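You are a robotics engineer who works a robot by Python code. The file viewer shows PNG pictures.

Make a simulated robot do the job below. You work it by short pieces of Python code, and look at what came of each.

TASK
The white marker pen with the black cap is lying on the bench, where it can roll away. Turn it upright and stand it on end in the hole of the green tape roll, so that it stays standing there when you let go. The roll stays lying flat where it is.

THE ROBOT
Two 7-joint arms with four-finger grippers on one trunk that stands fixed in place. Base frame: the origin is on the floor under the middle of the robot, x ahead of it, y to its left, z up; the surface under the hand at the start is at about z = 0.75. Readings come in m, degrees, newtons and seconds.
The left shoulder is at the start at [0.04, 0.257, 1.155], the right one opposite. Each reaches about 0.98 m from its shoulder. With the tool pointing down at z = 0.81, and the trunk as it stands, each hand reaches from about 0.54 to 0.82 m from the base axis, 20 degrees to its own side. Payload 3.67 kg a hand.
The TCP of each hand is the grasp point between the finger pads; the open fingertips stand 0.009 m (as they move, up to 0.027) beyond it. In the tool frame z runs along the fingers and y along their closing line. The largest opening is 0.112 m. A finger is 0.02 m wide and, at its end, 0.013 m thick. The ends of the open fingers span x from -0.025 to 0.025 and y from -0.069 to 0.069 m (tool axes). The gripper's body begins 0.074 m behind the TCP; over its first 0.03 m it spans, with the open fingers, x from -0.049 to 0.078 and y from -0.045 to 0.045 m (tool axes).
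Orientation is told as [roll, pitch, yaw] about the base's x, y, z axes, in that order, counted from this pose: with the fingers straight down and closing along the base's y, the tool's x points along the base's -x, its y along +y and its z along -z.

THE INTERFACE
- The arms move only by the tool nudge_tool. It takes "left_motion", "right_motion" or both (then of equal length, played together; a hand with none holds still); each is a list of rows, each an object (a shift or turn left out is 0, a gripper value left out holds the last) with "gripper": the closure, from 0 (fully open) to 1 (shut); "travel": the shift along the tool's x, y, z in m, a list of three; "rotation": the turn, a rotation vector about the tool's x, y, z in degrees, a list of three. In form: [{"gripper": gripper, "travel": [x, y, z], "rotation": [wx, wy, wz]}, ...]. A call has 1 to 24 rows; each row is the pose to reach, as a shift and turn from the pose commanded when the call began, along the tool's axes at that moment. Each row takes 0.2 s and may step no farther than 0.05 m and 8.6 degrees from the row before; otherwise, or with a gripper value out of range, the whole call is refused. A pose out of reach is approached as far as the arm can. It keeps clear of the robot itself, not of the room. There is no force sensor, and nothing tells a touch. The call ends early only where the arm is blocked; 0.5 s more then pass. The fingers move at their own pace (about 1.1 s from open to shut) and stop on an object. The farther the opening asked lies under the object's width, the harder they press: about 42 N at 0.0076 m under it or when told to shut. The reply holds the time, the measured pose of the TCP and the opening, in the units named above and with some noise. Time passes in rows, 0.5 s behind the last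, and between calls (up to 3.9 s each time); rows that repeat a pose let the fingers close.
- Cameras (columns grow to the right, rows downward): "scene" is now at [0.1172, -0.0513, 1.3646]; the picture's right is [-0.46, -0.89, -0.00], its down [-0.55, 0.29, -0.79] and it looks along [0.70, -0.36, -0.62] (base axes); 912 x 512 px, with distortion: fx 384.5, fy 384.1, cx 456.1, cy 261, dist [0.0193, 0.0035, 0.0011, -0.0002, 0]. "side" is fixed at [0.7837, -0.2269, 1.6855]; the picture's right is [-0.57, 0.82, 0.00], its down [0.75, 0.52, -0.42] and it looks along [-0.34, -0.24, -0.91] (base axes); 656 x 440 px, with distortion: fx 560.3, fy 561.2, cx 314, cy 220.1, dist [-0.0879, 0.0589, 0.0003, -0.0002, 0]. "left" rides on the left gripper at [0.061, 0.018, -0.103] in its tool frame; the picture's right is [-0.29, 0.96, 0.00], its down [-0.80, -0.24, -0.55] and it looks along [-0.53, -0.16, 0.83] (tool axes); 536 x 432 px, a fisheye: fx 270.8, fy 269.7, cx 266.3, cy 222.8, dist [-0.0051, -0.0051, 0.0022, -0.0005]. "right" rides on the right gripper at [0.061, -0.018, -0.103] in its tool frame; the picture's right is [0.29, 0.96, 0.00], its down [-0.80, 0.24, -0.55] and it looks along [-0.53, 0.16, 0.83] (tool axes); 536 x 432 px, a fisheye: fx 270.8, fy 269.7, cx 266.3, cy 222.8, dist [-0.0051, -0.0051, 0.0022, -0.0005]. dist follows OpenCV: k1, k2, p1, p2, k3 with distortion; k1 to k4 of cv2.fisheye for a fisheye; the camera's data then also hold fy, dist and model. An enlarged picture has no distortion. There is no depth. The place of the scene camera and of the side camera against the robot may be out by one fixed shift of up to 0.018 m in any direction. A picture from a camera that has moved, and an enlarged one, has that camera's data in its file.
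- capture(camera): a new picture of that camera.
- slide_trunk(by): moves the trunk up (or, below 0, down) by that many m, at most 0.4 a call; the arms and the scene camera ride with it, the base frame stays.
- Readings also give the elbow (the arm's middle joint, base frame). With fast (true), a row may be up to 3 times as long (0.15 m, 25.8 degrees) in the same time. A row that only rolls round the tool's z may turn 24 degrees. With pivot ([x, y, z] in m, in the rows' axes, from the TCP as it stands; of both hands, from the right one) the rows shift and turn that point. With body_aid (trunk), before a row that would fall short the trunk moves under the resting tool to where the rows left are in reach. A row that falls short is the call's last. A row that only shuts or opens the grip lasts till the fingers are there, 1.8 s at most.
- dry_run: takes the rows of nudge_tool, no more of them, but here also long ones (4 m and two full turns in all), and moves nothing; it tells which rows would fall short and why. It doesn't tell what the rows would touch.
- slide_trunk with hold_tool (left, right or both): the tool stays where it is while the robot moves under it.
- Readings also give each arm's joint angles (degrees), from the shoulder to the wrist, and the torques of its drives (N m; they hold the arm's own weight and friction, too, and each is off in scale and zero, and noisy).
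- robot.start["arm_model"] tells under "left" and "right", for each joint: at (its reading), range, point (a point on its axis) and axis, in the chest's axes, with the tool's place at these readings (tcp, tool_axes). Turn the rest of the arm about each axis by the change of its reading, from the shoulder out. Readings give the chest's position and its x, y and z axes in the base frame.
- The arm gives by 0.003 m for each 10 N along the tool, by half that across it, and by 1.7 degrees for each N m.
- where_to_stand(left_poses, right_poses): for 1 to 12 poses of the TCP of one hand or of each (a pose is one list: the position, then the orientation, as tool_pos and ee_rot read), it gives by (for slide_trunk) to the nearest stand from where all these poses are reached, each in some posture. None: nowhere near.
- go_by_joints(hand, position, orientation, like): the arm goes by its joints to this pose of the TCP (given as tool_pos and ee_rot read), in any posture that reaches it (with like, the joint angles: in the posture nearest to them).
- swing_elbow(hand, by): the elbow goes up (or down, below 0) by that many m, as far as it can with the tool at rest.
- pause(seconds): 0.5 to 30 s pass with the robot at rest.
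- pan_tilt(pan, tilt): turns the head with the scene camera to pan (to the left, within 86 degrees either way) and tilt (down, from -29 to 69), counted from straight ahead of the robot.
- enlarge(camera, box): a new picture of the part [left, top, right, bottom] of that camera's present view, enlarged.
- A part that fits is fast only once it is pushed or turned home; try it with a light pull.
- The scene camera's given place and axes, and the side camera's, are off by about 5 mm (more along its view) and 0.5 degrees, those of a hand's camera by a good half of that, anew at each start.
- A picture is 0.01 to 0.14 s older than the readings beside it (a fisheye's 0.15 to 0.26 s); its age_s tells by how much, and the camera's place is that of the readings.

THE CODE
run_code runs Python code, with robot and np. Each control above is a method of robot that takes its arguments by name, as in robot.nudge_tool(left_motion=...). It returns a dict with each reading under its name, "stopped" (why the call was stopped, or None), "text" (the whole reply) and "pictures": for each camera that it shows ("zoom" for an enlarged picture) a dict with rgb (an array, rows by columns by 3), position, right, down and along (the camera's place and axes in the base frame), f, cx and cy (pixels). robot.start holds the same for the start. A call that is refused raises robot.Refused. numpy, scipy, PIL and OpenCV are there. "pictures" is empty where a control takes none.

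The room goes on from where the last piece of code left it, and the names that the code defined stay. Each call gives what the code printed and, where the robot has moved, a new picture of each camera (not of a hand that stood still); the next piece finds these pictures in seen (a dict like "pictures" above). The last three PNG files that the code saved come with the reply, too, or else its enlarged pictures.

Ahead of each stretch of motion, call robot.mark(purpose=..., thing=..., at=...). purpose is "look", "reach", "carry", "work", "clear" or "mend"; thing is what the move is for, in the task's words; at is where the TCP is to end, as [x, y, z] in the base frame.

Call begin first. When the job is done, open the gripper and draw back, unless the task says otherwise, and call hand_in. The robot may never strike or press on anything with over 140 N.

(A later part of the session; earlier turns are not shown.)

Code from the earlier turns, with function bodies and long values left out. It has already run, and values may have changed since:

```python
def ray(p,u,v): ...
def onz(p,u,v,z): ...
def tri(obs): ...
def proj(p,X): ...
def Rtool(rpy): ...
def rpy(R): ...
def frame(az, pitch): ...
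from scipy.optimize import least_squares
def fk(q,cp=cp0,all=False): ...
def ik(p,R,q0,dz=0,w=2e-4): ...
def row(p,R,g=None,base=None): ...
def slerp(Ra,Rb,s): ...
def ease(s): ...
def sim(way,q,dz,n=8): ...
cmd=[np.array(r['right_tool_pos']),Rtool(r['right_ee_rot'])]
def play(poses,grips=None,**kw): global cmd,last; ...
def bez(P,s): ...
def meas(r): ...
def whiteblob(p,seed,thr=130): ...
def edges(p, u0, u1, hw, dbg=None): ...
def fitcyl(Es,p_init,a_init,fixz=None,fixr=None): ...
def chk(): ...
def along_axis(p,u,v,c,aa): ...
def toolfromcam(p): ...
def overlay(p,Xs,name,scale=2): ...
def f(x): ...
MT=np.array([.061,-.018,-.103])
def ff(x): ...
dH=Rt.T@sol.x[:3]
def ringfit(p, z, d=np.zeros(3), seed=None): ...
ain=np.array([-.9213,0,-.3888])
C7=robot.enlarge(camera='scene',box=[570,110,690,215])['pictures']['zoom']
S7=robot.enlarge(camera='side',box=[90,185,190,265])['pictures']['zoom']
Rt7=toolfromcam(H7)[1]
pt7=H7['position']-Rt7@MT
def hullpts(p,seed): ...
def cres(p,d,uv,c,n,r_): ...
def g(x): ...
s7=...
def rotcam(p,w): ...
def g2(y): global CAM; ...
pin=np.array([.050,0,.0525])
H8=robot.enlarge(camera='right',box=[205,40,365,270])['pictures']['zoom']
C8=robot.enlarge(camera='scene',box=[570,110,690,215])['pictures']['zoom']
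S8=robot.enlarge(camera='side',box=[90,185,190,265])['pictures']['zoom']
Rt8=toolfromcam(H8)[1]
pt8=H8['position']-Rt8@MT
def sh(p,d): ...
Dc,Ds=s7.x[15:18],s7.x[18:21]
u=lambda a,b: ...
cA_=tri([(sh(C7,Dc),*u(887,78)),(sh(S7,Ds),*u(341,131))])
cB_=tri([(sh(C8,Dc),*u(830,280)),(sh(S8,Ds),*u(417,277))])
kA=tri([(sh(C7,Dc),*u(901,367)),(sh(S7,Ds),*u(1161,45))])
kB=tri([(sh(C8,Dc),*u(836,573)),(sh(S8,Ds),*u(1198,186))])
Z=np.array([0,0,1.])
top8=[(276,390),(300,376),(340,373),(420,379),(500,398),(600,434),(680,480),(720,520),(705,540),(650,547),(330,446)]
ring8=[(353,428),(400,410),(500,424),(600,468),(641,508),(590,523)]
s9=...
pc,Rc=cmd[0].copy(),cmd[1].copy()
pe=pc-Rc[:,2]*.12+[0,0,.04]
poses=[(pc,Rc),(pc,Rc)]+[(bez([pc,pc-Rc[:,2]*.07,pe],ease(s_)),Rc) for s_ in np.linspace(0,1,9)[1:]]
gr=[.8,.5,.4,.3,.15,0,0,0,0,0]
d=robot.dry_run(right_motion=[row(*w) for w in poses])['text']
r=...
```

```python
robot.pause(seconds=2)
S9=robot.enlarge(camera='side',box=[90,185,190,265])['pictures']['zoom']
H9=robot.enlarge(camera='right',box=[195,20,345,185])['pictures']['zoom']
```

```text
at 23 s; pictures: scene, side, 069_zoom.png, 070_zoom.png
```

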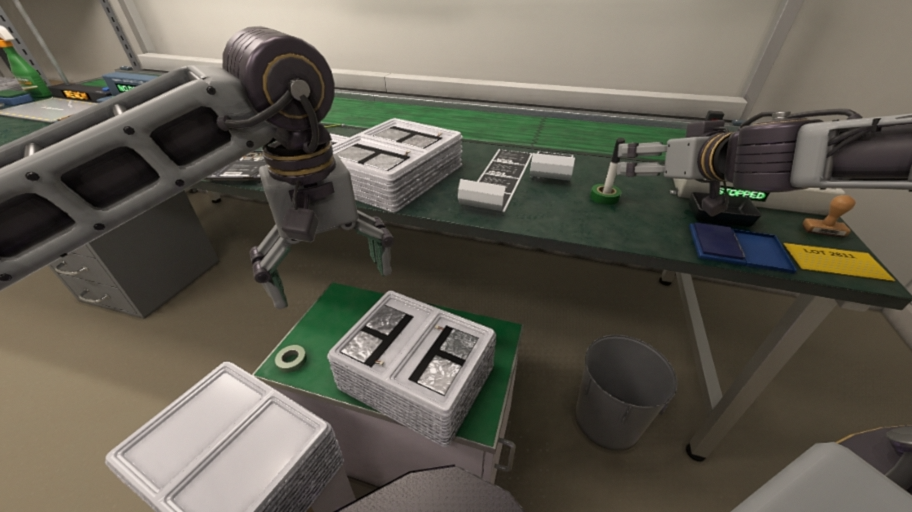

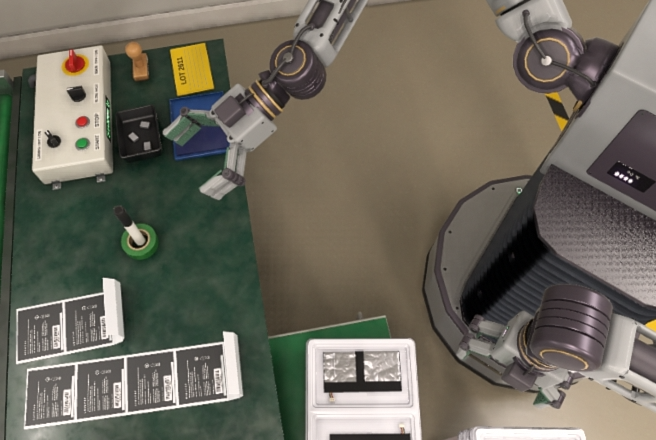

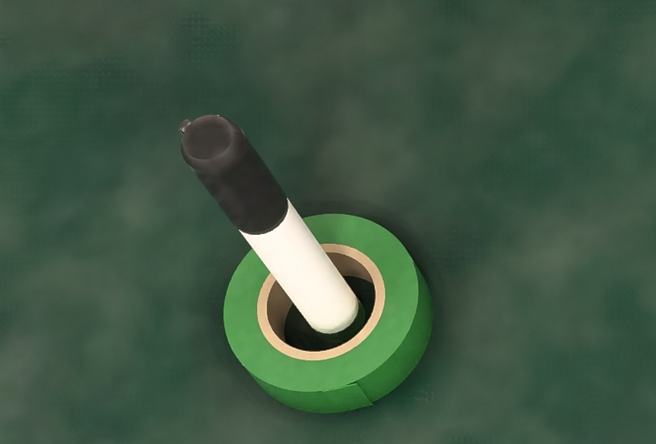

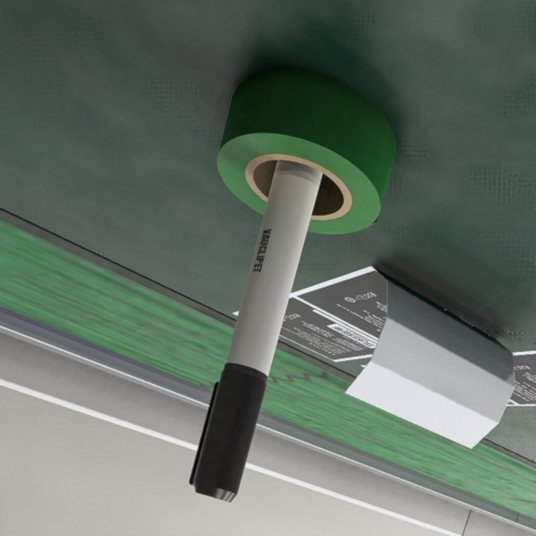

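Request:
hand_in()

```text
Handed in.
```

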